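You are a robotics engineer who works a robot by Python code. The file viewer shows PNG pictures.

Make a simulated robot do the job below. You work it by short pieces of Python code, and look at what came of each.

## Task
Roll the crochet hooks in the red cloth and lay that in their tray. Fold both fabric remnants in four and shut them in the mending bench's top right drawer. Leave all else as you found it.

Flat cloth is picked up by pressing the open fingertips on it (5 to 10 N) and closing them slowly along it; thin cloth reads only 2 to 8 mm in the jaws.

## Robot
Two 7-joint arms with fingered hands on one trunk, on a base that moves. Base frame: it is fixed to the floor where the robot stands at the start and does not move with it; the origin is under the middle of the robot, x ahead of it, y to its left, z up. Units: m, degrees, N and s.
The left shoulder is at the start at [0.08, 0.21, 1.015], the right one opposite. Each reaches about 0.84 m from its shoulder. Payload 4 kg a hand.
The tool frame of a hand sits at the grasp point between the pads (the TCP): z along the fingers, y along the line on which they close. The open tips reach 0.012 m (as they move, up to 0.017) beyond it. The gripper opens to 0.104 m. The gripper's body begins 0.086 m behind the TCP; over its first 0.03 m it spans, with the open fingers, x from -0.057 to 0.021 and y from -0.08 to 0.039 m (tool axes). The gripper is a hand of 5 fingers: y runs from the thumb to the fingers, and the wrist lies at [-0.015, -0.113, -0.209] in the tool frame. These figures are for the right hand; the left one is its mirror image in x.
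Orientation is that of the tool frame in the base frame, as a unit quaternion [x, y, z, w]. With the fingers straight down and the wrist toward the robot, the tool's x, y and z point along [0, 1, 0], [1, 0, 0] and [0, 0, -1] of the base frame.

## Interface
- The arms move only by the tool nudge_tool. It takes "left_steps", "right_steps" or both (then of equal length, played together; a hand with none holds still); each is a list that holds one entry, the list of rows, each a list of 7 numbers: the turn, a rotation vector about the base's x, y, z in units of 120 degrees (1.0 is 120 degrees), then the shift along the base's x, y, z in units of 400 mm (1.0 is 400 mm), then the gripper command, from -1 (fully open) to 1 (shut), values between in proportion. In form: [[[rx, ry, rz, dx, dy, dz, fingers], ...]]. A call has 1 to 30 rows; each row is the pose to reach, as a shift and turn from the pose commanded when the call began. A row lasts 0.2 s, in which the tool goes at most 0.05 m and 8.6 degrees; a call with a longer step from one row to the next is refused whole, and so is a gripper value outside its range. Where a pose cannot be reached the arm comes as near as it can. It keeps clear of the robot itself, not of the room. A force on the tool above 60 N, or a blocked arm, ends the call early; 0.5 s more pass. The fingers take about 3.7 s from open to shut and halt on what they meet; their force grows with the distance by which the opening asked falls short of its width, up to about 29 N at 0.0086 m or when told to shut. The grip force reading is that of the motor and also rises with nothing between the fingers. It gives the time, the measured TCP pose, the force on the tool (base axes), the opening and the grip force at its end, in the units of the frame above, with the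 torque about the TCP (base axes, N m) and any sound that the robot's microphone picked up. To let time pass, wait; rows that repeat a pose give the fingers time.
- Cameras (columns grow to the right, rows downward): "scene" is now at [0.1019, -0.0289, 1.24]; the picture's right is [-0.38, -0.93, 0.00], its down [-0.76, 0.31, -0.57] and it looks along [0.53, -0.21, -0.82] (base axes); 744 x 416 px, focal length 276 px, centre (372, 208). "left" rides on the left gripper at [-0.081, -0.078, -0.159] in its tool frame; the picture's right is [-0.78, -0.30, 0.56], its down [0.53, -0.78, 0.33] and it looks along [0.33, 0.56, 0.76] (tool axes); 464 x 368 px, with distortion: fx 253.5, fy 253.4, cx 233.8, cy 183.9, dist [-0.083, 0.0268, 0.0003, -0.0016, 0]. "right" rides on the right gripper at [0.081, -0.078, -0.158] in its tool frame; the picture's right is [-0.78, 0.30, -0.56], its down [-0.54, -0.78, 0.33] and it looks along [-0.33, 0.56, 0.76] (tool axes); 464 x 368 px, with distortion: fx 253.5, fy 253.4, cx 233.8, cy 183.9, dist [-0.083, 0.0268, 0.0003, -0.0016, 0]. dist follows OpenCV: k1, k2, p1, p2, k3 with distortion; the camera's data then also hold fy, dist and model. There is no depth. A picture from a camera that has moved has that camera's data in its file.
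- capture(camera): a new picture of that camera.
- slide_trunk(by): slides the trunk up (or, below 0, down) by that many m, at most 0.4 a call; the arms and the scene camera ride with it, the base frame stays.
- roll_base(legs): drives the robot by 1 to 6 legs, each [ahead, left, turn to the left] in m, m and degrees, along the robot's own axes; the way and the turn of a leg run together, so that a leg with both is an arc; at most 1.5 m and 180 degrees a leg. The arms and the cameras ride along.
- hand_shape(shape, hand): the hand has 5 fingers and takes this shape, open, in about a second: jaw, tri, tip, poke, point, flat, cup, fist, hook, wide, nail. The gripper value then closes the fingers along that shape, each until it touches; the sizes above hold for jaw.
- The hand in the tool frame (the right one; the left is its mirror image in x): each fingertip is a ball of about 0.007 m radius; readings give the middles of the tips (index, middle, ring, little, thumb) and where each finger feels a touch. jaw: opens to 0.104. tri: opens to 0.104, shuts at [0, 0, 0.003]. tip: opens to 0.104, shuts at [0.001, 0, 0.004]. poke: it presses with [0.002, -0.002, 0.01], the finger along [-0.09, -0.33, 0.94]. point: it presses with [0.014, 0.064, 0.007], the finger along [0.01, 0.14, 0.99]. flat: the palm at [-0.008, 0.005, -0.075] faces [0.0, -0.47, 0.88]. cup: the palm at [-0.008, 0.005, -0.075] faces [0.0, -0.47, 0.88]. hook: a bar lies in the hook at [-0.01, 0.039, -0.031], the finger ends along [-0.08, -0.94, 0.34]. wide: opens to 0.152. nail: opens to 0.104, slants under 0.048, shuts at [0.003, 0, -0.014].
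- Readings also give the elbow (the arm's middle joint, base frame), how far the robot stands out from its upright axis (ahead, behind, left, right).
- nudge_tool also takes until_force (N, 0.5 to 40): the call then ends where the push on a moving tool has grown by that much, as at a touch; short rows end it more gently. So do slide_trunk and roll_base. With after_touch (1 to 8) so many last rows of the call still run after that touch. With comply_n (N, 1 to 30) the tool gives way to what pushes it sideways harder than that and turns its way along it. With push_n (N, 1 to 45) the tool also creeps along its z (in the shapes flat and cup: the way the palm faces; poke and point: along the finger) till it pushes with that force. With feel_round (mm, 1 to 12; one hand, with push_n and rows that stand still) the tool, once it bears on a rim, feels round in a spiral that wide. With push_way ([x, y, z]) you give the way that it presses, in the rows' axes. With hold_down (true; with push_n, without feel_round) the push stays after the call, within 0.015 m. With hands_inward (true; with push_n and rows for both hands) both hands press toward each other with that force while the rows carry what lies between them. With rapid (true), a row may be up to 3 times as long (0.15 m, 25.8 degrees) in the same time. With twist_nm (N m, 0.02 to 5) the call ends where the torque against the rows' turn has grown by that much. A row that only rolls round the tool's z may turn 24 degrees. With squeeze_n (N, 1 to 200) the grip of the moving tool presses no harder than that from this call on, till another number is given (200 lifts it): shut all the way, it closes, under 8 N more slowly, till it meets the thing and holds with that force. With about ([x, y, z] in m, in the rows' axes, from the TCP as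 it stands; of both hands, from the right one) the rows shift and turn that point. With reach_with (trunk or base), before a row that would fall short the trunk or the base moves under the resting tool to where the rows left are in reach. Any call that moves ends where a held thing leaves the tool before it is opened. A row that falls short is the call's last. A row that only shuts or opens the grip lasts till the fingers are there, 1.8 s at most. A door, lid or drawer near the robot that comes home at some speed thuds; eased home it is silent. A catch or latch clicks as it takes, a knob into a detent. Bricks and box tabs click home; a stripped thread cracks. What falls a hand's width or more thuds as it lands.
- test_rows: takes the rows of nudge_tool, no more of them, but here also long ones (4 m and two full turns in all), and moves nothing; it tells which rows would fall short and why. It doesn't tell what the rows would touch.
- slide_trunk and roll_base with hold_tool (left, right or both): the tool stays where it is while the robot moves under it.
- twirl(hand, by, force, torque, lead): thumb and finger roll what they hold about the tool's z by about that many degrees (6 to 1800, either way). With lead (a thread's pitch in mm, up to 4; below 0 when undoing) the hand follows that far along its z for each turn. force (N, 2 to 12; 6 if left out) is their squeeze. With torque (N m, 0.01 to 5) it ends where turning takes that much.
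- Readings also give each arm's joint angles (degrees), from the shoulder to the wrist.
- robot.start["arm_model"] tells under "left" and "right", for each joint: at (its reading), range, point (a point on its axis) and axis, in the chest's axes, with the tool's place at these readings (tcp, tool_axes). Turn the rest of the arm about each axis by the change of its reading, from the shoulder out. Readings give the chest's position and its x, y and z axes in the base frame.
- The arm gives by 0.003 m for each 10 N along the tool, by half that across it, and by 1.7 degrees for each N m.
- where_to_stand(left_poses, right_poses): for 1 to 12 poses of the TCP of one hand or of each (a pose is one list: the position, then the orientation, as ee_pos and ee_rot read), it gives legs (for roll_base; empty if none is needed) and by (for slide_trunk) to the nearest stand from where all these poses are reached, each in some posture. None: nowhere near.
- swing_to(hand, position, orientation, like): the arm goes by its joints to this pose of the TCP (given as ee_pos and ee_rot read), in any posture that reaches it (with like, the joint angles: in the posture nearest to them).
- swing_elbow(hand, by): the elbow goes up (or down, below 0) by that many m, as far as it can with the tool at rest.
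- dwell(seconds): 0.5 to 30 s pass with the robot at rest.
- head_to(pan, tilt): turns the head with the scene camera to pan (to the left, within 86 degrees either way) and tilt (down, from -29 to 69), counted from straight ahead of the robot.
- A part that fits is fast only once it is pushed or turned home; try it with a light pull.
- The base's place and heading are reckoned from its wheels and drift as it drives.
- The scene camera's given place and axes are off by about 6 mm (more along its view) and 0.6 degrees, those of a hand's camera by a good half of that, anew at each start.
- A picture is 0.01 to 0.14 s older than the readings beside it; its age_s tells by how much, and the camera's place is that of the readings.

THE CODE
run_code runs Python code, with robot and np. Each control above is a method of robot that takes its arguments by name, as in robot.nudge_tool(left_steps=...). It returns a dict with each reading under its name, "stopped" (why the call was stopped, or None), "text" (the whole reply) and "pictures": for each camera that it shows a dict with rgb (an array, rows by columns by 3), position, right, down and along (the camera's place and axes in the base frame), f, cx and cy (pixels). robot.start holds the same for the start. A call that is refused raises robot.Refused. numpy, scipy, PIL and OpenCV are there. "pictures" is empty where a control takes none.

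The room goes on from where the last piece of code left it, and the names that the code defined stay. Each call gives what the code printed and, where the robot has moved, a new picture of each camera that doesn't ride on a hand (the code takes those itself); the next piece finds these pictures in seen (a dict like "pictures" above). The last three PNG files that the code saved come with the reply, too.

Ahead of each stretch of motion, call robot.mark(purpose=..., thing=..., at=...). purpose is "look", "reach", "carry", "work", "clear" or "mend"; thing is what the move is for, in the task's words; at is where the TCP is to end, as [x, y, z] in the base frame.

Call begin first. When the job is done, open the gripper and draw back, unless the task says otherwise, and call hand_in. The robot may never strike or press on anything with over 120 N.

Request:
begin()

```text
The code runs in /workdir/runs/start0.
clock: 0.0
left_ee_pos: [0.3603, 0.0379, 0.7653]
left_ee_rot: [0.707, 0.707, 0.001, -0.001]
left_contact_force: [0.0, 0.0, 0.0]
left_ft_torque: [0.0, 0.0, 0.0]
left_gripper_width: 0.1037
left_finger_force: 0.0
left_shape: jaw
left_fingertips: [[-0.0065, 0.0578, 0.0034], [0.0109, 0.0585, 0.0043], [0.0283, 0.0602, -0.0001], [0.0432, 0.0576, -0.0189], [0.0007, -0.0593, 0.002]]
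left_joint angles: [-92.3, 26.7, 55.8, 127.1, -41.9, -101.4, 9.0]
left_elbow: [0.058, 0.086, 0.742]
right_ee_pos: [0.3686, -0.3282, 0.7528]
right_ee_rot: [0.707, 0.707, -0.001, -0.001]
right_contact_force: [0.0, 0.0, 0.0]
right_ft_torque: [0.0, 0.0, 0.0]
right_gripper_width: 0.1037
right_finger_force: 0.2
right_shape: jaw
right_fingertips: [[0.0061, 0.058, 0.0034], [-0.0104, 0.0595, 0.0041], [-0.0287, 0.0592, 0.0], [-0.0429, 0.0568, -0.0191], [0.0006, -0.0583, 0.0019]]
right_joint angles: [-28.8, 77.4, 99.0, 128.5, -38.0, -97.1, -98.0]
right_elbow: [0.328, -0.051, 0.953]
trunk travel left (down, up): [-0.39, 0.45]
robot x, y, heading: [0.0017, 0.0008, 0.2]
stands out: [0.44, 0.27, 0.28, 0.39]
chest position: [0.0019, -0.0005, 1.0148]
chest axes: [[1.0, 0.0, -0.0019], [0.0, 1.0, 0.0005], [0.0019, -0.0005, 1.0]]
head pan, tilt: [-22.1, 55.3]
at 0 s; pictures: scene
```

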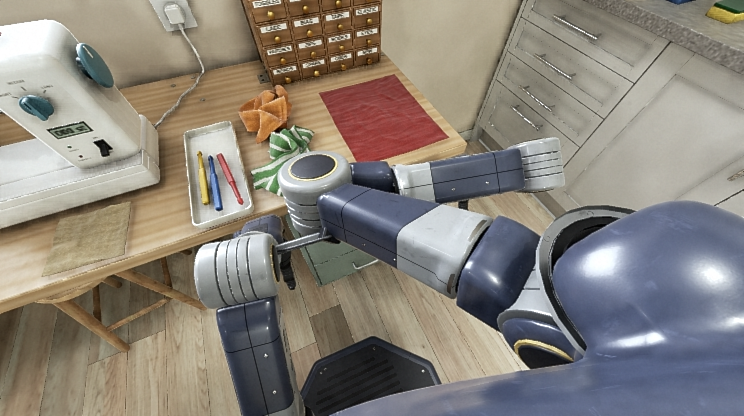

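```python
import numpy as np, cv2, json
from PIL import Image
print(robot.start.keys())
print(robot.start['text'] if 'text' in robot.start else '')
print(robot.start['arm_model'])
for k,v in robot.start['pictures'].items():
    print(k,{a:(b if a!='rgb' else b.shape) for a,b in v.items()})
def save(p,name,scale=2):
    im=Image.fromarray(p['rgb']); im=im.resize((im.width*scale,im.height*scale),Image.LANCZOS); im.save(name)
s=robot.capture(camera='scene'); print(s.keys())
l=robot.capture(camera='left'); r=robot.capture(camera='right')
save(s['pictures']['scene'],'s.png'); save(l['pictures']['left'],'l.png'); save(r['pictures']['right'],'r.png')
print([m for m in dir(robot) if not m.startswith('_')])
```

```text
dict_keys(['stopped', 'text', 'clock', 'left_ee_pos', 'left_ee_rot', 'left_contact_force', 'left_ft_torque', 'left_gripper_width', 'left_finger_force', 'left_shape', 'left_fingertips', 'left_joint angles', 'left_elbow', 'right_ee_pos', 'right_ee_rot', 'right_contact_force', 'right_ft_torque', 'right_gripper_width', 'right_finger_force', 'right_shape', 'right_fingertips', 'right_joint angles', 'right_elbow', 'trunk travel left (down, up)', 'robot x, y, heading', 'stands out', 'chest position', 'chest axes', 'head pan, tilt', 'pictures', 'arm_model'])
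clock: 0.0
left_ee_pos: [0.3603, 0.0379, 0.7653]
left_ee_rot: [0.707, 0.707, 0.001, -0.001]
left_contact_force: [0.0, 0.0, 0.0]
left_ft_torque: [0.0, 0.0, 0.0]
left_gripper_width: 0.1037
left_finger_force: 0.0
left_shape: jaw
left_fingertips: [[-0.0065, 0.0578, 0.0034], [0.0109, 0.0585, 0.0043], [0.0283, 0.0602, -0.0001], [0.0432, 0.0576, -0.0189], [0.0007, -0.0593, 0.002]]
left_joint angles: [-92.3, 26.7, 55.8, 127.1, -41.9, -101.4, 9.0]
left_elbow: [0.058, 0.086, 0.742]
right_ee_pos: [0.3686, -0.3282, 0.7528]
right_ee_rot: [0.707, 0.707, -0.001, -0.001]
right_contact_force: [0.0, 0.0, 0.0]
right_ft_torque: [0.0, 0.0, 0.0]
right_gripper_width: 0.1037
right_finger_force: 0.2
right_shape: jaw
right_fingertips: [[0.0061, 0.058, 0.0034], [-0.0104, 0.0595, 0.0041], [-0.0287, 0.0592, 0.0], [-0.0429, 0.0568, -0.0191], [0.0006, -0.0583, 0.0019]]
right_joint angles: [-28.8, 77.4, 99.0, 128.5, -38.0, -97.1, -98.0]
right_elbow: [0.328, -0.051, 0.953]
trunk travel left (down, up): [-0.39, 0.45]
robot x, y, heading: [0.0017, 0.0008, 0.2]
stands out: [0.44, 0.27, 0.28, 0.39]
chest position: [0.0019, -0.0005, 1.0148]
chest axes: [[1.0, 0.0, -0.0019], [0.0, 1.0, 0.0005], [0.0019, -0.0005, 1.0]]
head pan, tilt: [-22.1, 55.3]
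{'left': {'at': [-92.33, 26.73, 55.81, 127.08, -41.89, -101.35, 9.05], 'range': [[-107.0, 107.0], [-66.0, 124.0], [-147.0, 147.0], [2.0, 147.0], [-164.0, 164.0], [-115.0, 115.0], [-172.0, 172.0]], 'point': [[0.078, 0.2105, 0.0701], [0.0781, 0.2105, 0.0001], [0.0766, 0.17, -0.0802], [0.057, 0.0862, -0.2728], [0.1102, 0.0849, -0.1905], [0.2434, 0.0532, -0.0392], [0.2857, 0.0533, -0.095]], 'axis': [[-0.0019, 0.0005, 1.0], [-0.9992, 0.0407, -0.0019], [0.0166, 0.4499, 0.8929], [-0.5922, -0.7151, 0.3713], [-0.6527, 0.1556, -0.7415], [-0.1254, -0.9874, -0.0968], [-0.6041, -0.0014, 0.7969]], 'slides': [False, False, False, False, False, False, False], 'tcp': [0.3574, 0.0386, -0.2481], 'tool_axes': [[0.0, 1.0, 0.0018], [1.0, 0.0, 0.0029], [0.0029, 0.0018, -1.0]]}, 'right': {'at': [-28.76, 77.41, 98.96, 128.5, -37.98, -97.11, -97.98], 'range': [[-107.0, 107.0], [-66.0, 124.0], [-147.0, 147.0], [2.0, 147.0], [-164.0, 164.0], [-115.0, 115.0], [-172.0, 172.0]], 'point': [[0.078, -0.2095, 0.0703], [0.0781, -0.2095, 0.0003], [0.1552, -0.1673, -0.0192], [0.326, -0.0511, -0.0616], [0.2894, -0.1418, -0.0548], [0.2518, -0.3422, -0.0513], [0.2941, -0.3423, -0.1071]], 'axis': [[0.0019, -0.0005, -1.0], [0.4811, -0.8767, 0.0013], [0.856, 0.4694, -0.2166], [-0.262, 0.0325, -0.9645], [-0.1841, -0.9828, 0.0168], [-0.7895, 0.1377, -0.5981], [0.6038, -0.0008, -0.7972]], 'slides': [False, False, False, False, False, False, False], 'tcp': [0.3658, -0.3275, -0.2603], 'tool_axes': [[-0.0004, 1.0, -0.0013], [1.0, 0.0004, 0.0024], [0.0024, -0.0013, -1.0]]}}
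scene {'position': array([ 0.1019, -0.0289,  1.24  ]), 'right': array([-3.768e-01, -9.263e-01,  3.000e-04]), 'down': array([-0.7629,  0.3101, -0.5672]), 'along': array([ 0.5254, -0.2139, -0.8236]), 'f': 275.7, 'cx': 372.0, 'cy': 208.0, 'age_s': 0.12, 'rgb': (416, 744, 3)}
right {'position': array([ 0.2904, -0.2469,  0.9118]), 'right': array([ 0.2977, -0.7755,  0.5568]), 'down': array([-0.778 , -0.535 , -0.3292]), 'along': array([ 0.5531, -0.3352, -0.7626]), 'f': 253.5, 'cx': 233.8, 'cy': 183.9, 'fy': 253.4, 'dist': array([-0.083 ,  0.0268,  0.0003, -0.0016,  0.    ]), 'model': 'radial', 'age_s': 0.125, 'rgb': (368, 464, 3)}
left {'position': array([ 0.2823, -0.0436,  0.9245]), 'right': array([-0.2981, -0.7749, -0.5573]), 'down': array([-0.7773,  0.5359, -0.3293]), 'along': array([ 0.554 ,  0.3351, -0.7622]), 'f': 253.5, 'cx': 233.8, 'cy': 183.9, 'fy': 253.4, 'dist': array([-0.083 ,  0.0268,  0.0003, -0.0016,  0.    ]), 'model': 'radial', 'age_s': 0.141, 'rgb': (368, 464, 3)}
dict_keys(['stopped', 'text', 'taken', 'pictures'])
['Refused', 'start']
at 0 s; pictures: s.png, l.png, r.png
```

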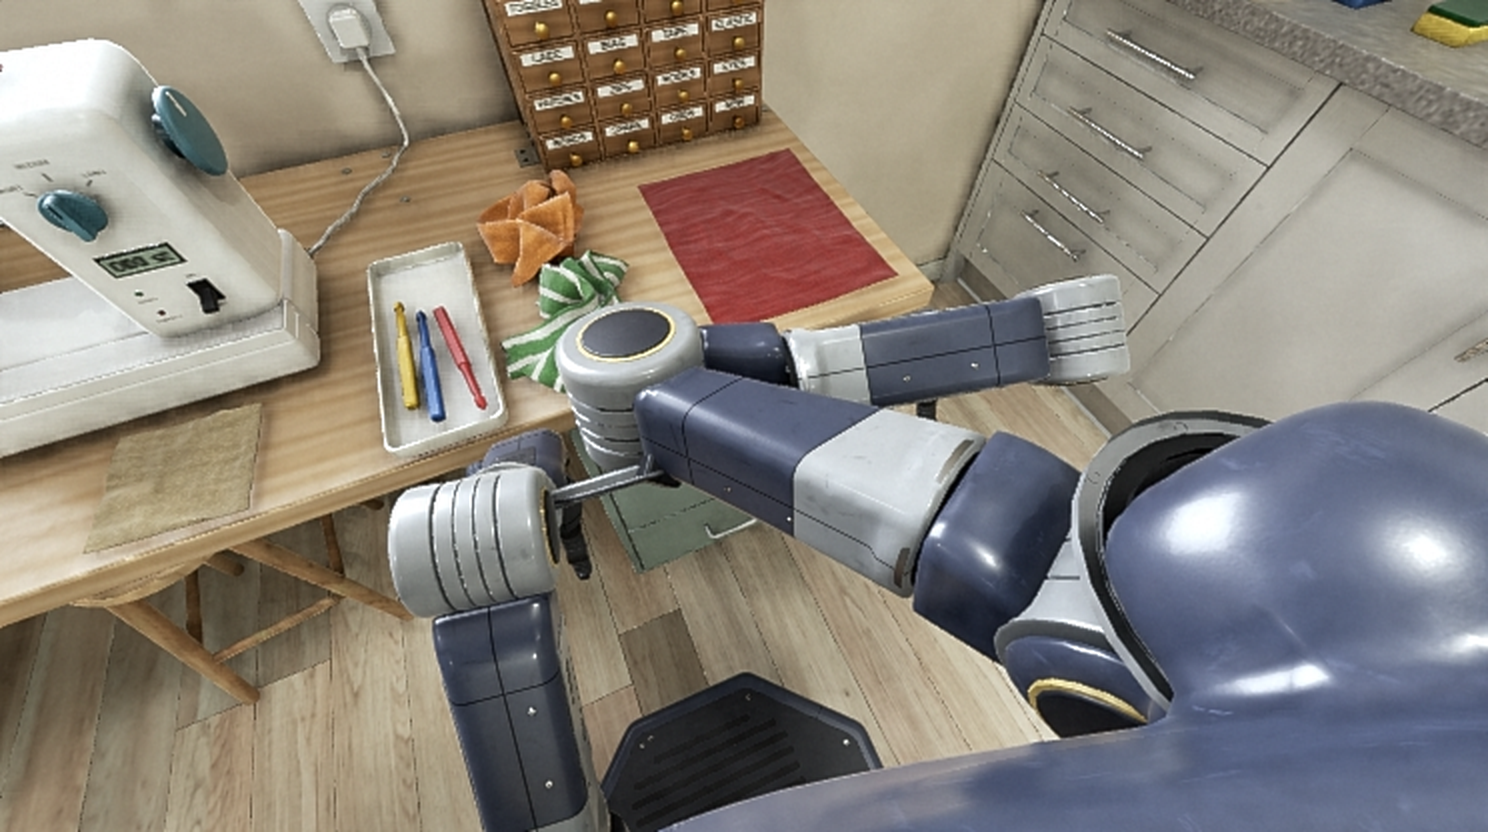

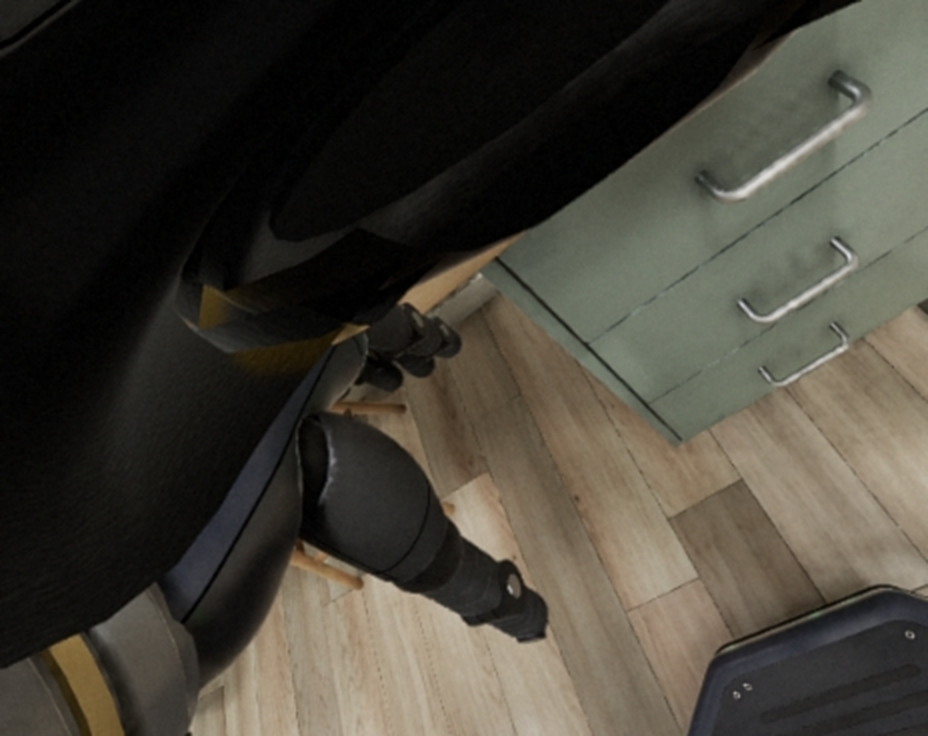

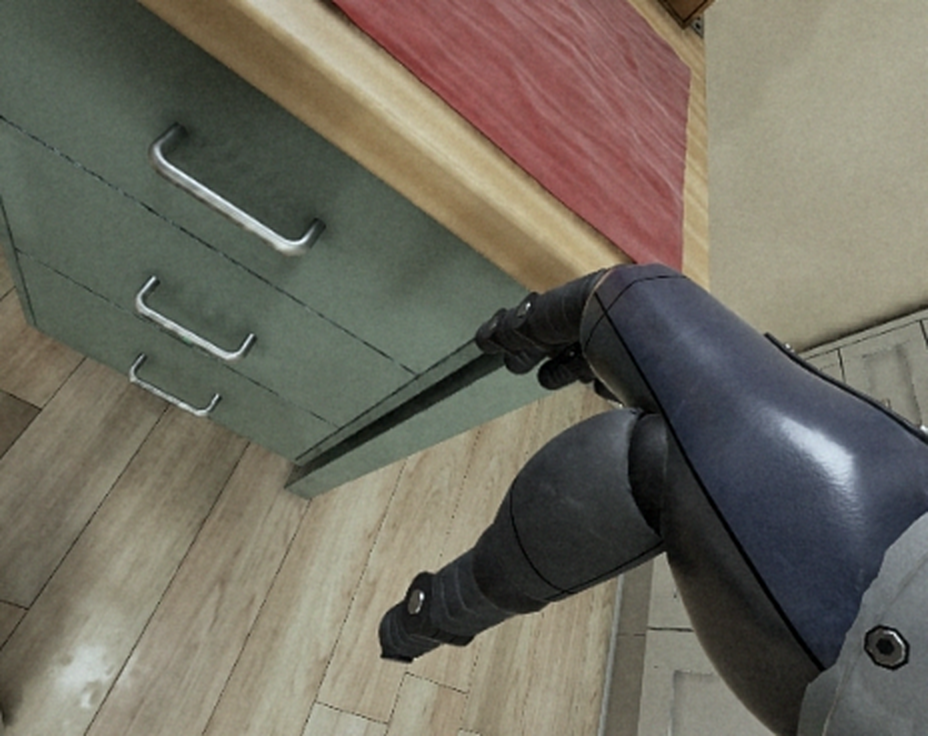

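```python
from scipy.spatial.transform import Rotation as R
def ray(p,u,v):
    if 'dist' in p:
        K=np.array([[p['f'],0,p['cx']],[0,p['fy'],p['cy']],[0,0,1]])
        x,y=cv2.undistortPointsIter(np.array([[[u,v]]],float),K,np.array(p['dist']),None,None,(3,100,1e-9))[0,0] if hasattr(cv2,'undistortPointsIter') else cv2.undistortPoints(np.array([[[u,v]]],float),K,np.array(p['dist']))[0,0]
    else:
        x=(u-p['cx'])/p['f']; y=(v-p['cy'])/p['f']
    d=np.array(p['along'])+x*np.array(p['right'])+y*np.array(p['down'])
    return np.array(p['position']),d/np.linalg.norm(d)
def onz(p,u,v,z):
    o,d=ray(p,u,v); return o+d*(z-o[2])/d[2]
def onx(p,u,v,x):
    o,d=ray(p,u,v); return o+d*(x-o[0])/d[0]
def proj(p,X):
    X=np.atleast_2d(X)-p['position']
    c=np.stack([X@p['right'],X@p['down'],X@p['along']],1)
    x=c[:,0]/c[:,2]; y=c[:,1]/c[:,2]
    if 'dist' in p:
        k1,k2,p1,p2,k3=p['dist']; r2=x*x+y*y; f=1+k1*r2+k2*r2*r2
        x,y=x*f+2*p1*x*y+p2*(r2+2*x*x), y*f+p1*(r2+2*y*y)+2*p2*x*y
    return np.stack([x*p['f']+p['cx'],y*p.get('fy',p['f'])+p['cy']],1)
def tri(*obs):
    A=np.zeros((3,3));b=np.zeros(3);rs=[]
    for p,u,v in obs:
        o,d=ray(p,u,v);M=np.eye(3)-np.outer(d,d);A+=M;b+=M@o;rs.append((o,M))
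    X=np.linalg.solve(A,b)
    return X,[float(np.linalg.norm(M@(X-o))) for o,M in rs]
def crop(p,x0,y0,x1,y1,name,sc=6):
    im=Image.fromarray(p['rgb'][y0:y1,x0:x1]).resize(((x1-x0)*sc,(y1-y0)*sc),Image.BICUBIC); im.save(name)
np.set_printoptions(precision=4,suppress=True)
S0=s['pictures']['scene'];L0=l['pictures']['left'];R0=r['pictures']['right']
print('red far right',tri((S0,394,75),(R0,345,33.5)))
print('red near right',tri((S0,449,137),(R0,341,139)))
print('top handle left root',tri((L0,351,89),(R0,89,65)))
print('top handle right root',tri((L0,418,39),(R0,159,112)))
print('top handle left corner',tri((L0,362,98),(R0,78,76)))
print('top handle right corner',tri((L0,432,49),(R0,148,124)))
print('2nd handle left corner',tri((L0,378,159),(R0,69,149)))
print('unit bottom left',tri((L0,340,221),(R0,16,163),(S0,320,286)))
crop(S0,150,50,490,250,'c.png',4)
```

```text
red far right (array([ 0.8522, -0.4142,  0.7641]), [0.005482160817775111, 0.005482160817775305])
red near right (array([ 0.5165, -0.4025,  0.7843]), [0.0017532872238140498, 0.0017532872238141257])
top handle left root (array([ 0.5263, -0.1259,  0.6183]), [0.0016818474991128884, 0.0016818474991128843])
top handle right root (array([ 0.534 , -0.229 ,  0.6134]), [0.0018883210042021155, 0.0018883210042022454])
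top handle left corner (array([ 0.5022, -0.1276,  0.6188]), [0.0012323333549766008, 0.0012323333549766888])
top handle right corner (array([ 0.5059, -0.227 ,  0.6145]), [0.0009992403716523406, 0.000999240371652434])
2nd handle left corner (array([ 0.5037, -0.1274,  0.4129]), [0.00056129652260265, 0.000561296522602537])
unit bottom left (array([0.5264, 0.0224, 0.1125]), [0.003230248991979043, 0.008357752392935161, 0.011523532335484164])
at 0 s; pictures: c.png
```

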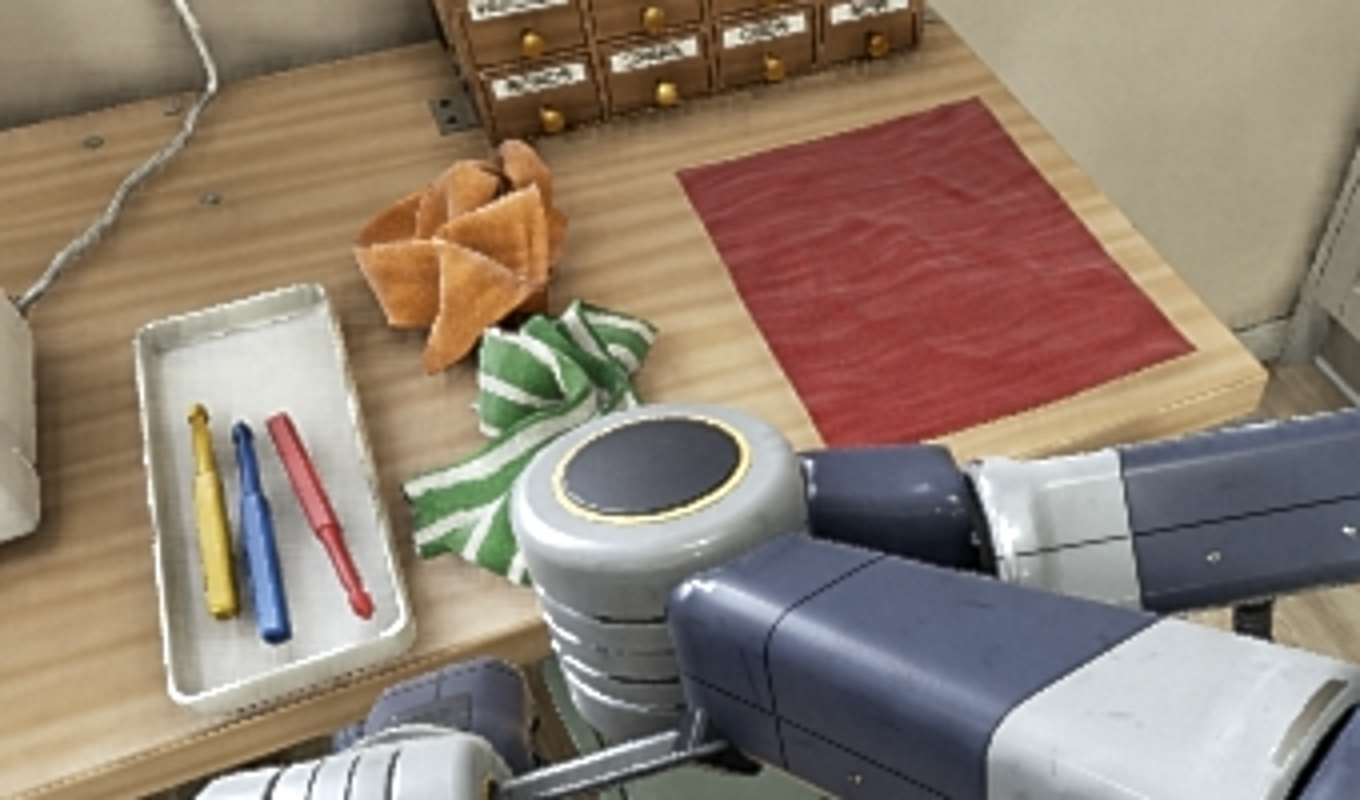

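```python
def ortho(p,z,x0,x1,y0,y1,res=0.001,name=None,grid=0.05):
    # picture up = +x, picture left = +y
    xs=np.arange(x1,x0,-res); ys=np.arange(y1,y0,-res)
    Y,X=np.meshgrid(ys,xs); P=np.stack([X.ravel(),Y.ravel(),np.full(X.size,z)],1)
    uv=proj(p,P).astype(np.float32)
    front=((P-p['position'])@p['along'])
    lat=np.linalg.norm(np.stack([(P-p['position'])@p['right'],(P-p['position'])@p['down']],1),axis=1)
    uv[(front<=0)|(lat>front*1.8)]=-10
    im=cv2.remap(p['rgb'],uv[:,0].reshape(X.shape),uv[:,1].reshape(X.shape),cv2.INTER_CUBIC)
    im=np.ascontiguousarray(im)
    if grid:
        ov=im.copy()
        for gx in np.arange(np.ceil(x0/grid)*grid,x1,grid):
            r_=int(round((x1-gx)/res)); cv2.line(ov,(0,r_),(im.shape[1],r_),(0,255,255),1)
        for gy in np.arange(np.ceil(y0/grid)*grid,y1,grid):
            c_=int(round((y1-gy)/res)); cv2.line(ov,(c_,0),(c_,im.shape[0]),(0,255,255),1)
        im=cv2.addWeighted(ov,0.3,im,0.7,0)
        for gx in np.arange(np.ceil(x0/grid)*grid,x1,grid):
            r_=int(round((x1-gx)/res)); cv2.putText(im,'%.2f'%gx,(2,r_-2),0,0.4,(0,0,255),1,cv2.LINE_AA)
        for gy in np.arange(np.ceil(y0/grid)*grid,y1,grid):
            c_=int(round((y1-gy)/res)); cv2.putText(im,'%.2f'%gy,(c_-15,12),0,0.4,(0,0,255),1,cv2.LINE_AA)
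    if name: Image.fromarray(im).save(name)
    return im
ortho(S0,0.775,0.4,1.1,-0.55,0.55,0.0008,'o.png')
robot.mark(purpose='look',thing='mending bench',at=[0.3603,0.0379,0.7653])
h=robot.head_to(pan=22,tilt=45)
print(h['text'])
S1=robot.capture(camera='scene')['pictures']['scene']; save(S1,'s.png')
```

```text
clock: 1.5
left_ee_pos: [0.3602, 0.038, 0.7649]
left_ee_rot: [0.707, 0.707, 0.001, -0.002]
left_contact_force: [0.1, -0.4, 0.6]
left_ft_torque: [0.06, 0.05, 0.01]
left_gripper_width: 0.1037
left_finger_force: 0.1
left_shape: jaw
left_fingertips: [[-0.0065, 0.0578, 0.0034], [0.0109, 0.0585, 0.0043], [0.0283, 0.0602, -0.0001], [0.0432, 0.0576, -0.0189], [0.0007, -0.0593, 0.002]]
left_joint angles: [-92.4, 26.7, 55.8, 127.0, -41.8, -101.4, 9.1]
left_elbow: [0.058, 0.086, 0.742]
right_ee_pos: [0.3685, -0.3281, 0.7531]
right_ee_rot: [0.707, 0.707, -0.001, -0.001]
right_contact_force: [-0.2, 0.2, -0.8]
right_ft_torque: [-0.02, -0.1, -0.04]
right_gripper_width: 0.1037
right_finger_force: 0.1
right_shape: jaw
right_fingertips: [[0.0061, 0.058, 0.0034], [-0.0104, 0.0595, 0.0041], [-0.0287, 0.0592, 0.0], [-0.0429, 0.0568, -0.0191], [0.0006, -0.0583, 0.0019]]
right_joint angles: [-28.7, 77.4, 98.8, 128.5, -38.1, -97.2, -97.9]
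right_elbow: [0.328, -0.052, 0.953]
trunk travel left (down, up): [-0.39, 0.45]
robot x, y, heading: [0.0017, 0.0008, 0.2]
stands out: [0.44, 0.27, 0.28, 0.39]
chest position: [0.0019, -0.0004, 1.0148]
chest axes: [[1.0, 0.0, -0.0019], [0.0, 1.0, 0.0004], [0.0019, -0.0004, 1.0]]
head pan, tilt: [21.9, 44.9]
at 2 s; pictures: scene, o.png, s.png
```

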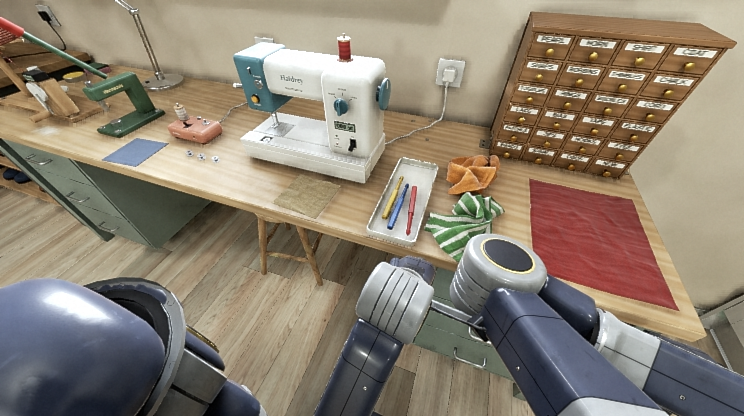

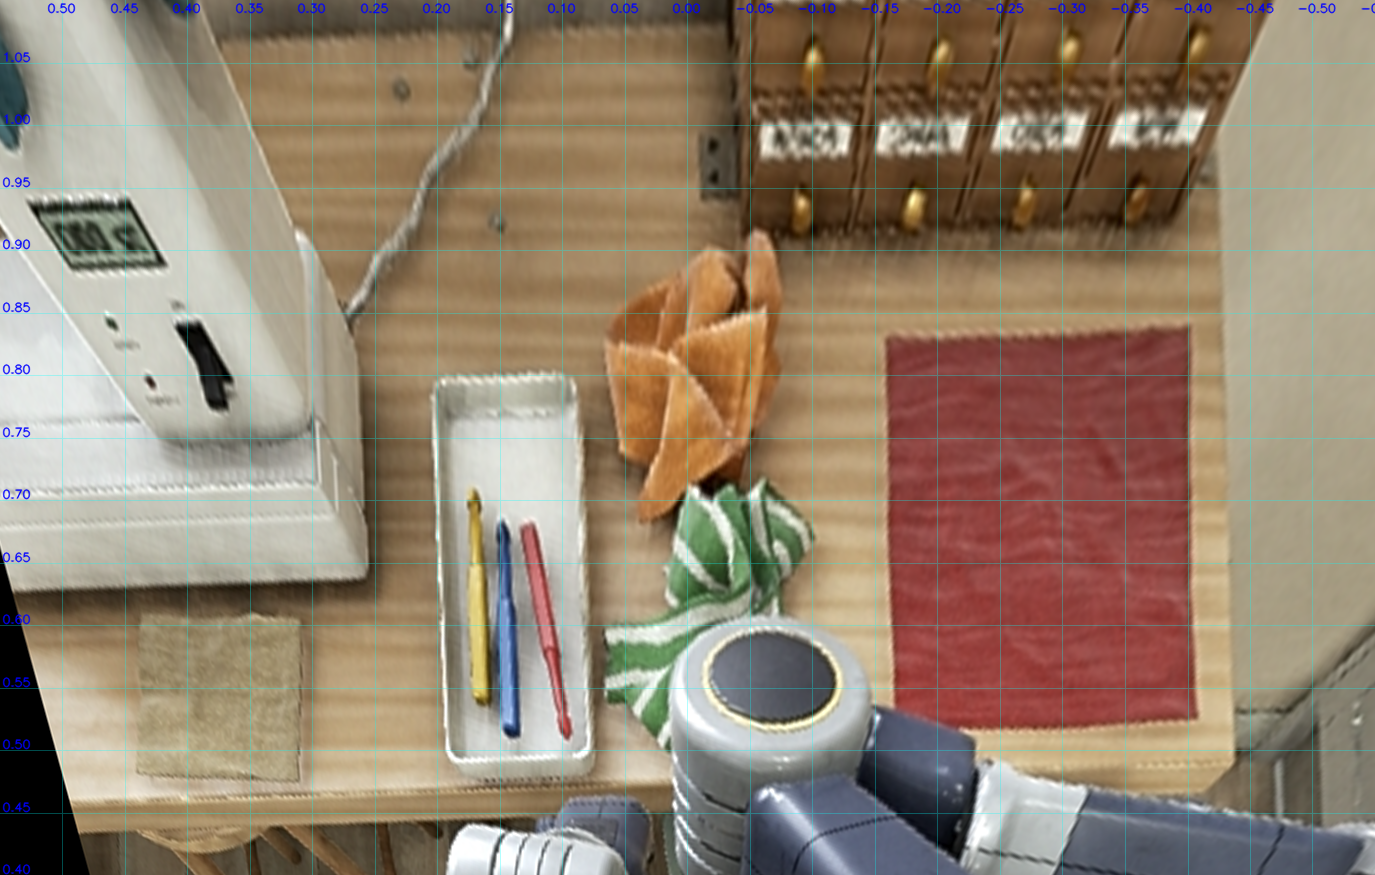

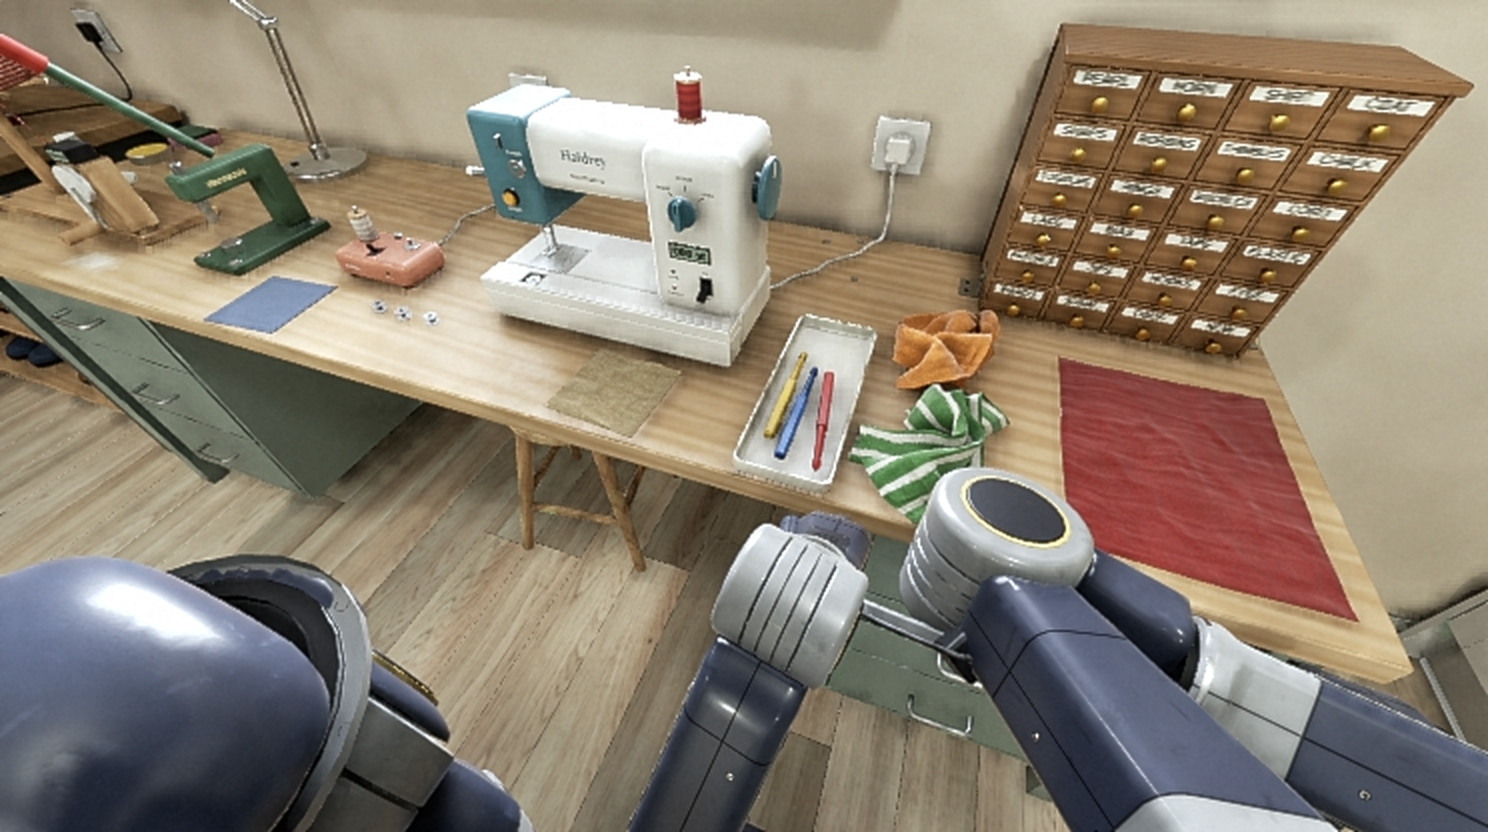

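```python
from scipy.optimize import least_squares
AM=robot.start['arm_model']
def fk(hand,q):
    m=AM[hand]; Rm=np.eye(3); t=np.zeros(3); pts=[]
    for i in range(7):
        p=np.array(m['point'][i]); a=np.array(m['axis'][i]); a=a/np.linalg.norm(a)
        pts.append(Rm@p+t)
        Ri=R.from_rotvec(a*np.radians(q[i]-m['at'][i])).as_matrix()
        t=Rm@(p-Ri@p)+t; Rm=Rm@Ri
    return Rm@np.array(m['tcp'])+t, Rm@np.array(m['tool_axes']).T, np.array(pts)
def ik(hand,pos,Rt,chest,q0=None,pref=None,w=0.002):
    m=AM[hand]; lo=np.array(m['range'])[:,0]+1; hi=np.array(m['range'])[:,1]-1
    if q0 is None: q0=m['at']
    q0=np.clip(q0,lo+.1,hi-.1)
    if pref is None: pref=q0
    def f(q):
        p,Rm,_=fk(hand,q)
        return np.r_[(p+chest-pos)*100,R.from_matrix(Rm@Rt.T).as_rotvec()*30,w*(q-pref)]
    s_=least_squares(f,q0,bounds=(lo,hi))
    p,Rm,pts=fk(hand,s_.x)
    return s_.x,np.linalg.norm(p+chest-pos),np.degrees(np.linalg.norm(R.from_matrix(Rm@Rt.T).as_rotvec())),pts+chest
RD=np.array([[0,1,0],[1,0,0],[0,0,-1.]]).T
def ori(yaw=0,pitch=0,roll=0):
    # pitch>0: fingers point ahead (along tool y); yaw about world z
    return R.from_euler('z',yaw,degrees=True).as_matrix()@R.from_euler('y',-pitch,degrees=True).as_matrix()@R.from_euler('x',roll,degrees=True).as_matrix()@RD
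print(ori(0,30))
for hnd in ['left','right']:
    p,Rm,pts=fk(hnd,AM[hnd]['at']); print(p,Rm,pts)
    print(np.linalg.norm(pts[3]-pts[1]),np.linalg.norm(pts[5]-pts[3]), Rm.T@(pts[5]-p), Rm.T@(pts[6]-p))
chest=np.array([0.12,-0.18,1.165])
rng=np.random.default_rng(0)
for hnd,pos in [('right',[0.55,-0.35,0.9]),('left',[0.55,-0.05,0.9])]:
    sols=[]
    for k in range(25):
        rg=np.array(AM[hnd]['range']); q0=rng.uniform(rg[:,0],rg[:,1])
        q,e,ea,pts=ik(hnd,np.array(pos),ori(),chest,q0,w=0.0005)
        if e<0.002 and ea<1: print(hnd,q.round(0),pts[3].round(2))
print('floor cabinet',onz(S0,474,137,0),onz(S0,556,213,0))
print('base front',onz(S0,375,337,0.2),onz(S0,375,337,0.3),onz(S0,375,337,0.1))
```

```text
[[ 0.     0.866  0.5  ]
 [ 1.     0.     0.   ]
 [ 0.     0.5   -0.866]]
[ 0.3574  0.0386 -0.2481] [[ 0.      1.      0.0029]
 [ 1.      0.      0.0018]
 [ 0.0018  0.0029 -1.    ]] [[ 0.078   0.2105  0.0701]
 [ 0.0781  0.2105  0.0001]
 [ 0.0766  0.17   -0.0802]
 [ 0.057   0.0862 -0.2728]
 [ 0.1102  0.0849 -0.1905]
 [ 0.2434  0.0532 -0.0392]
 [ 0.2857  0.0533 -0.095 ]]
0.30061621712741976 0.30067078341601466 [ 0.015  -0.1134 -0.2092] [ 0.015  -0.0713 -0.1533]
[ 0.3658 -0.3275 -0.2603] [[-0.0004  1.      0.0024]
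 [ 1.      0.0004 -0.0013]
 [-0.0013  0.0024 -1.    ]] [[ 0.078  -0.2095  0.0703]
 [ 0.0781 -0.2095  0.0003]
 [ 0.1552 -0.1673 -0.0192]
 [ 0.326  -0.0511 -0.0616]
 [ 0.2894 -0.1418 -0.0548]
 [ 0.2518 -0.3422 -0.0513]
 [ 0.2941 -0.3423 -0.1071]]
0.3006269781639698 0.3005843309289425 [-0.0149 -0.1135 -0.2093] [-0.015  -0.0713 -0.1534]
right [ -49.  123.  131.  124.  -41.  -35. -107.] [ 0.35 -0.19  1.34]
right [-71.  61.  90. 124. 142.  81. 132.] [ 0.27 -0.13  1.02]
right [-67.  89. 105. 124. -46. -62. -70.] [ 0.3  -0.11  1.17]
right [  53.   33.  -70.  124. -163.   99. -147.] [ 0.28 -0.53  0.91]
right [  52.  101. -112.  124. -134.   60.  -90.] [ 0.37 -0.63  1.23]
right [  45.  114. -121.  124. -133.   50.  -78.] [ 0.38 -0.59  1.29]
right [ -24.   16.   20.  124.   -7. -102.   -1.] [ 0.25 -0.36  0.87]
right [ 58.  76. -98. 124.  40. -78.  70.] [ 0.34 -0.65  1.09]
right [  54.   95. -108.  124.   45.  -64.   85.] [ 0.36 -0.64  1.2 ]
right [-49. 123. 131. 124. 139.  35.  73.] [ 0.35 -0.19  1.34]
right [ -43.   19.   42.  124.  -12. -100.   -7.] [ 0.25 -0.32  0.88]
right [ 59.  70. -95. 124.  37. -81.  65.] [ 0.33 -0.64  1.06]
right [ -49.  123.  131.  124.  -41.  -35. -107.] [ 0.35 -0.19  1.34]
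right [-49. 123. 131. 124. 139.  35.  73.] [ 0.35 -0.19  1.34]
right [ 58.  47. -82. 124.  26. -93.  46.] [ 0.3  -0.58  0.96]
left [-58. 123. 131. 122. 140.  28.  79.] [ 0.31 -0.18  1.34]
left [-76.  89. 104. 122. -49. -56. -60.] [ 0.25 -0.27  1.16]
left [-79.  56.  86. 122. -40. -80. -35.] [ 0.23 -0.22  0.99]
left [-65.  26.  58. 122. -24. -97.  -9.] [ 0.24 -0.09  0.89]
left [  27.  123. -131.  122. -130.   45.  -63.] [0.41 0.16 1.34]
left [-67. 112. 120. 122. -47. -37. -83.] [ 0.29 -0.23  1.29]
left [ 49.  57. -87. 123.  29. -93.  62.] [0.35 0.23 1.  ]
left [-70. 107. 116. 122. 131.  42. 103.] [ 0.28 -0.24  1.26]
left [  27.  123. -131.  123.   50.  -45.  117.] [0.41 0.16 1.34]
left [-58. 123. 131. 122. 140.  28.  79.] [ 0.31 -0.18  1.34]
left [ 48.  70. -94. 123.  36. -86.  72.] [0.37 0.25 1.06]
left [  33.  116. -123.  122. -130.   52.  -70.] [0.41 0.19 1.31]
left [-58. 123. 131. 122. 140.  28.  79.] [ 0.31 -0.18  1.34]
left [  33.  117. -124.  122. -130.   52.  -70.] [0.41 0.19 1.31]
left [ 103.  -45. -101.  123.  145.   87.  154.] [ 0.23 -0.18  0.95]
left [101. -65. -89. 123. 136.  74. 138.] [ 0.23 -0.24  1.04]
left [ 48.  56. -86. 123.  28. -94.  60.] [0.35 0.23 1.  ]
left [  27.  123. -131.  122. -130.   45.  -63.] [0.41 0.16 1.34]
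left [  27.  123. -131.  123.   50.  -45.  117.] [0.41 0.16 1.34]
floor cabinet [ 1.1681 -1.1939  0.    ] [ 0.4888 -1.2582  0.    ]
base front [ 0.2588 -0.1042  0.2   ] [ 0.2438 -0.097   0.3   ] [ 0.2739 -0.1115  0.1   ]
at 2 s; pictures: none, as the robot has not moved
```

```python
ST={}
def upd(r_):
    for k,v in r_.items():
        if k not in('pictures','text'): ST[k]=v
    return r_
def brief(r_,hands=('left','right')):
    upd(r_)
    print('t',r_.get('clock'),'stopped',r_['stopped'],{k:v for k,v in r_.items() if 'sound' in k or 'heard' in k})
    for h_ in hands:
        print(' ',h_,'pos',np.array(r_[h_+'_ee_pos']),'F',r_[h_+'_contact_force'],'w',r_[h_+'_gripper_width'],'gf',r_[h_+'_finger_force'],'q',r_[h_+'_joint angles'],'elb',r_[h_+'_elbow'])
    known=set(robot.start.keys())
    ex={k:v for k,v in r_.items() if k not in known}
    if ex: print('  extra',ex)
    return r_
def quat(M): return R.from_matrix(M).as_quat().tolist()
robot.mark(purpose='reach',thing='crochet hooks',at=[0.3685,-0.328,0.94])
r_=brief(robot.slide_trunk(by=0.19))
chest=np.array(r_['chest position']); print(chest)
NAT=np.array([45,40,-70,120,20,-90,35.])
for hnd,pos,O in [('left',[0.36,0.30,0.96],ori()),('right',[0.42,-0.10,0.98],ori(60))]:
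    q,e,ea,pts=ik(hnd,np.array(pos),O,chest,NAT); print(hnd,q.round(0),e,ea,pts[3])
    q0=np.array(ST[hnd+'_joint angles'])
    for a in np.linspace(0,1,9):
        p,Rm,pts=fk(hnd,q0+(q-q0)*a); print('  ',(p+chest).round(2),(pts[3]+chest).round(2),(pts[5]+chest).round(2))
```

```text
t 4.4 stopped None {}
  left pos [0.3607 0.0378 0.9549] F [-1.5, -0.1, 0.1] w 0.1037 gf 0.1 q [-92.5, 26.9, 56.1, 127.1, -41.9, -101.3, 8.8] elb [0.058, 0.085, 0.932]
  right pos [ 0.3693 -0.328   0.9418] F [-0.7, -2.0, 0.1] w 0.1037 gf 0.0 q [-28.9, 77.4, 99.1, 128.4, -38.0, -97.0, -97.9] elb [0.327, -0.051, 1.142]
[ 0.0025 -0.0007  1.2046]
left [  91.   27.  -65.  134.   36. -102.    2.] 1.2940511525778732e-05 0.0018498242042695912 [0.0619 0.337  0.933 ]
   [0.36 0.04 0.96] [0.06 0.08 0.93] [0.25 0.05 1.17]
   [0.41 0.06 0.99] [0.11 0.09 0.93] [0.27 0.08 1.19]
   [0.44 0.09 1.02] [0.16 0.12 0.93] [0.29 0.12 1.2 ]
   [0.46 0.13 1.04] [0.19 0.16 0.93] [0.29 0.16 1.21]
   [0.47 0.17 1.05] [0.2  0.21 0.93] [0.3  0.19 1.21]
   [0.46 0.22 1.04] [0.19 0.26 0.93] [0.29 0.22 1.21]
   [0.44 0.26 1.02] [0.16 0.3  0.93] [0.28 0.26 1.2 ]
   [0.41 0.29 0.99] [0.11 0.33 0.93] [0.27 0.29 1.19]
   [0.36 0.3  0.96] [0.06 0.34 0.93] [0.25 0.31 1.17]
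right [ 45.  47. -59. 113.  64. -92. -13.] 5.820772250935265e-06 0.001504972685988378 [ 0.2203 -0.3739  0.9949]
   [ 0.37 -0.33  0.94] [ 0.33 -0.05  1.14] [ 0.25 -0.34  1.15]
   [ 0.43 -0.42  1.05] [ 0.34 -0.1   1.12] [ 0.26 -0.37  1.21]
   [ 0.46 -0.45  1.17] [ 0.35 -0.14  1.09] [ 0.26 -0.37  1.27]
   [ 0.49 -0.42  1.27] [ 0.35 -0.19  1.07] [ 0.26 -0.35  1.31]
   [ 0.51 -0.35  1.3 ] [ 0.34 -0.24  1.05] [ 0.28 -0.32  1.33]
   [ 0.54 -0.26  1.27] [ 0.32 -0.28  1.03] [ 0.31 -0.28  1.33]
   [ 0.54 -0.19  1.19] [ 0.29 -0.32  1.02] [ 0.34 -0.25  1.31]
   [ 0.5  -0.14  1.08] [ 0.26 -0.35  1.01] [ 0.36 -0.22  1.26]
   [ 0.42 -0.1   0.98] [ 0.22 -0.37  0.99] [ 0.38 -0.21  1.19]
at 4 s; pictures: scene
```

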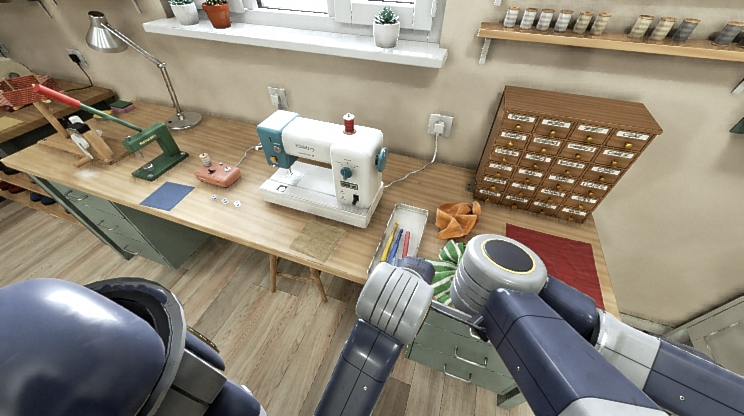

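```python
S2=seen['scene']
robot.mark(purpose='clear',thing='left hand',at=[0.33,0.38,0.96])
q,e,ea,pts=ik('left',np.array([0.33,0.38,0.96]),ori(10),chest,np.array([70,20,-50,125,25,-100,10.])); print(q.round(0),e,pts[3])
brief(robot.swing_to(hand='left',position=[0.33,0.38,0.96],orientation=quat(ori(10)),like=q.tolist()))
robot.mark(purpose='reach',thing='crochet hooks',at=[0.55,-0.2,0.98])
q,e,ea,pts=ik('right',np.array([0.42,-0.10,0.98]),ori(60),chest,NAT)
brief(robot.swing_to(hand='right',position=[0.42,-0.10,0.98],orientation=quat(ori(60)),like=q.tolist()))
```

```text
[  88.   20.  -41.  130.   35. -108.  -13.] 4.610470151022642e-06 [0.0712 0.2973 0.9173]
t 10.9 stopped None {}
  left pos [0.3302 0.3803 0.9606] F [0.4, -0.1, 0.3] w 0.1037 gf 0.1 q [85.1, 19.4, -37.7, 130.3, 34.3, -108.9, -13.5] elb [0.075, 0.295, 0.917]
  right pos [ 0.369  -0.3269  0.9429] F [0.3, -1.1, 0.6] w 0.1037 gf 0.1 q [-28.9, 77.4, 99.1, 128.5, -38.0, -97.0, -97.9] elb [0.328, -0.051, 1.143]
t 19.3 stopped None {}
  left pos [0.3299 0.3796 0.9604] F [-0.1, -0.5, 1.2] w 0.1037 gf 0.0 q [85.2, 19.1, -37.8, 130.3, 34.1, -108.8, -13.7] elb [0.075, 0.294, 0.917]
  right pos [ 0.4198 -0.0996  0.9801] F [0.6, -1.0, 0.4] w 0.1037 gf 0.1 q [51.0, 57.3, -69.8, 113.8, 70.2, -82.3, -8.9] elb [0.222, -0.415, 1.037]
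at 19 s; pictures: scene
```

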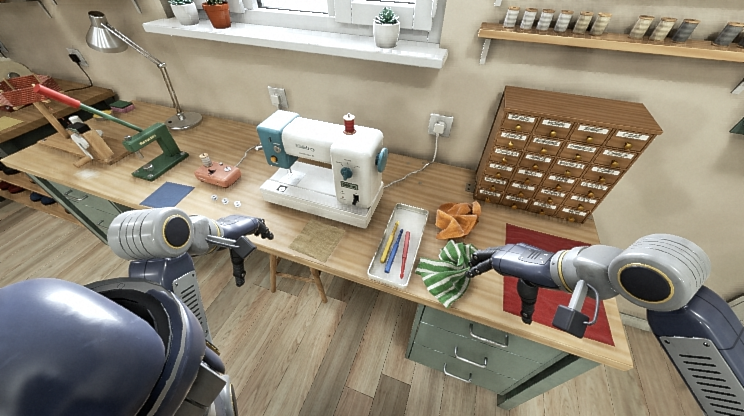

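```python
S3=seen['scene']
robot.mark(purpose='reach',thing='crochet hooks',at=[0.55,-0.2,0.98])
r_=brief(robot.roll_base(legs=[[0.13,-0.10,0]])); print(r_['robot x, y, heading'],r_['stands out'],r_['chest position'])
r_=robot.head_to(pan=0,tilt=55); upd(r_)
def cap(c): return robot.capture(camera=c)['pictures'][c]
S4=cap('scene'); R4=cap('right')
save(S4,'s.png'); save(R4,'r.png')
ortho(S4,0.775,0.4,1.0,-0.5,0.35,0.0007,'o.png')
```

```text
t 21.4 stopped None {}
  left pos [0.462  0.2803 0.9604] F [-2.0, 0.3, 1.6] w 0.1037 gf 0.1 q [85.2, 18.9, -37.8, 130.5, 33.9, -108.7, -13.8] elb [0.207, 0.193, 0.917]
  right pos [ 0.5527 -0.1987  0.9802] F [-0.9, -0.3, -0.3] w 0.1037 gf 0.1 q [51.0, 57.2, -69.7, 113.7, 70.5, -82.4, -8.9] elb [0.355, -0.514, 1.037]
[0.1371, -0.0997, 0.4] [0.5, 0.27, 0.44, 0.49] [0.1351, -0.0997, 1.2054]
at 23 s; pictures: scene, s.png, r.png, o.png
```

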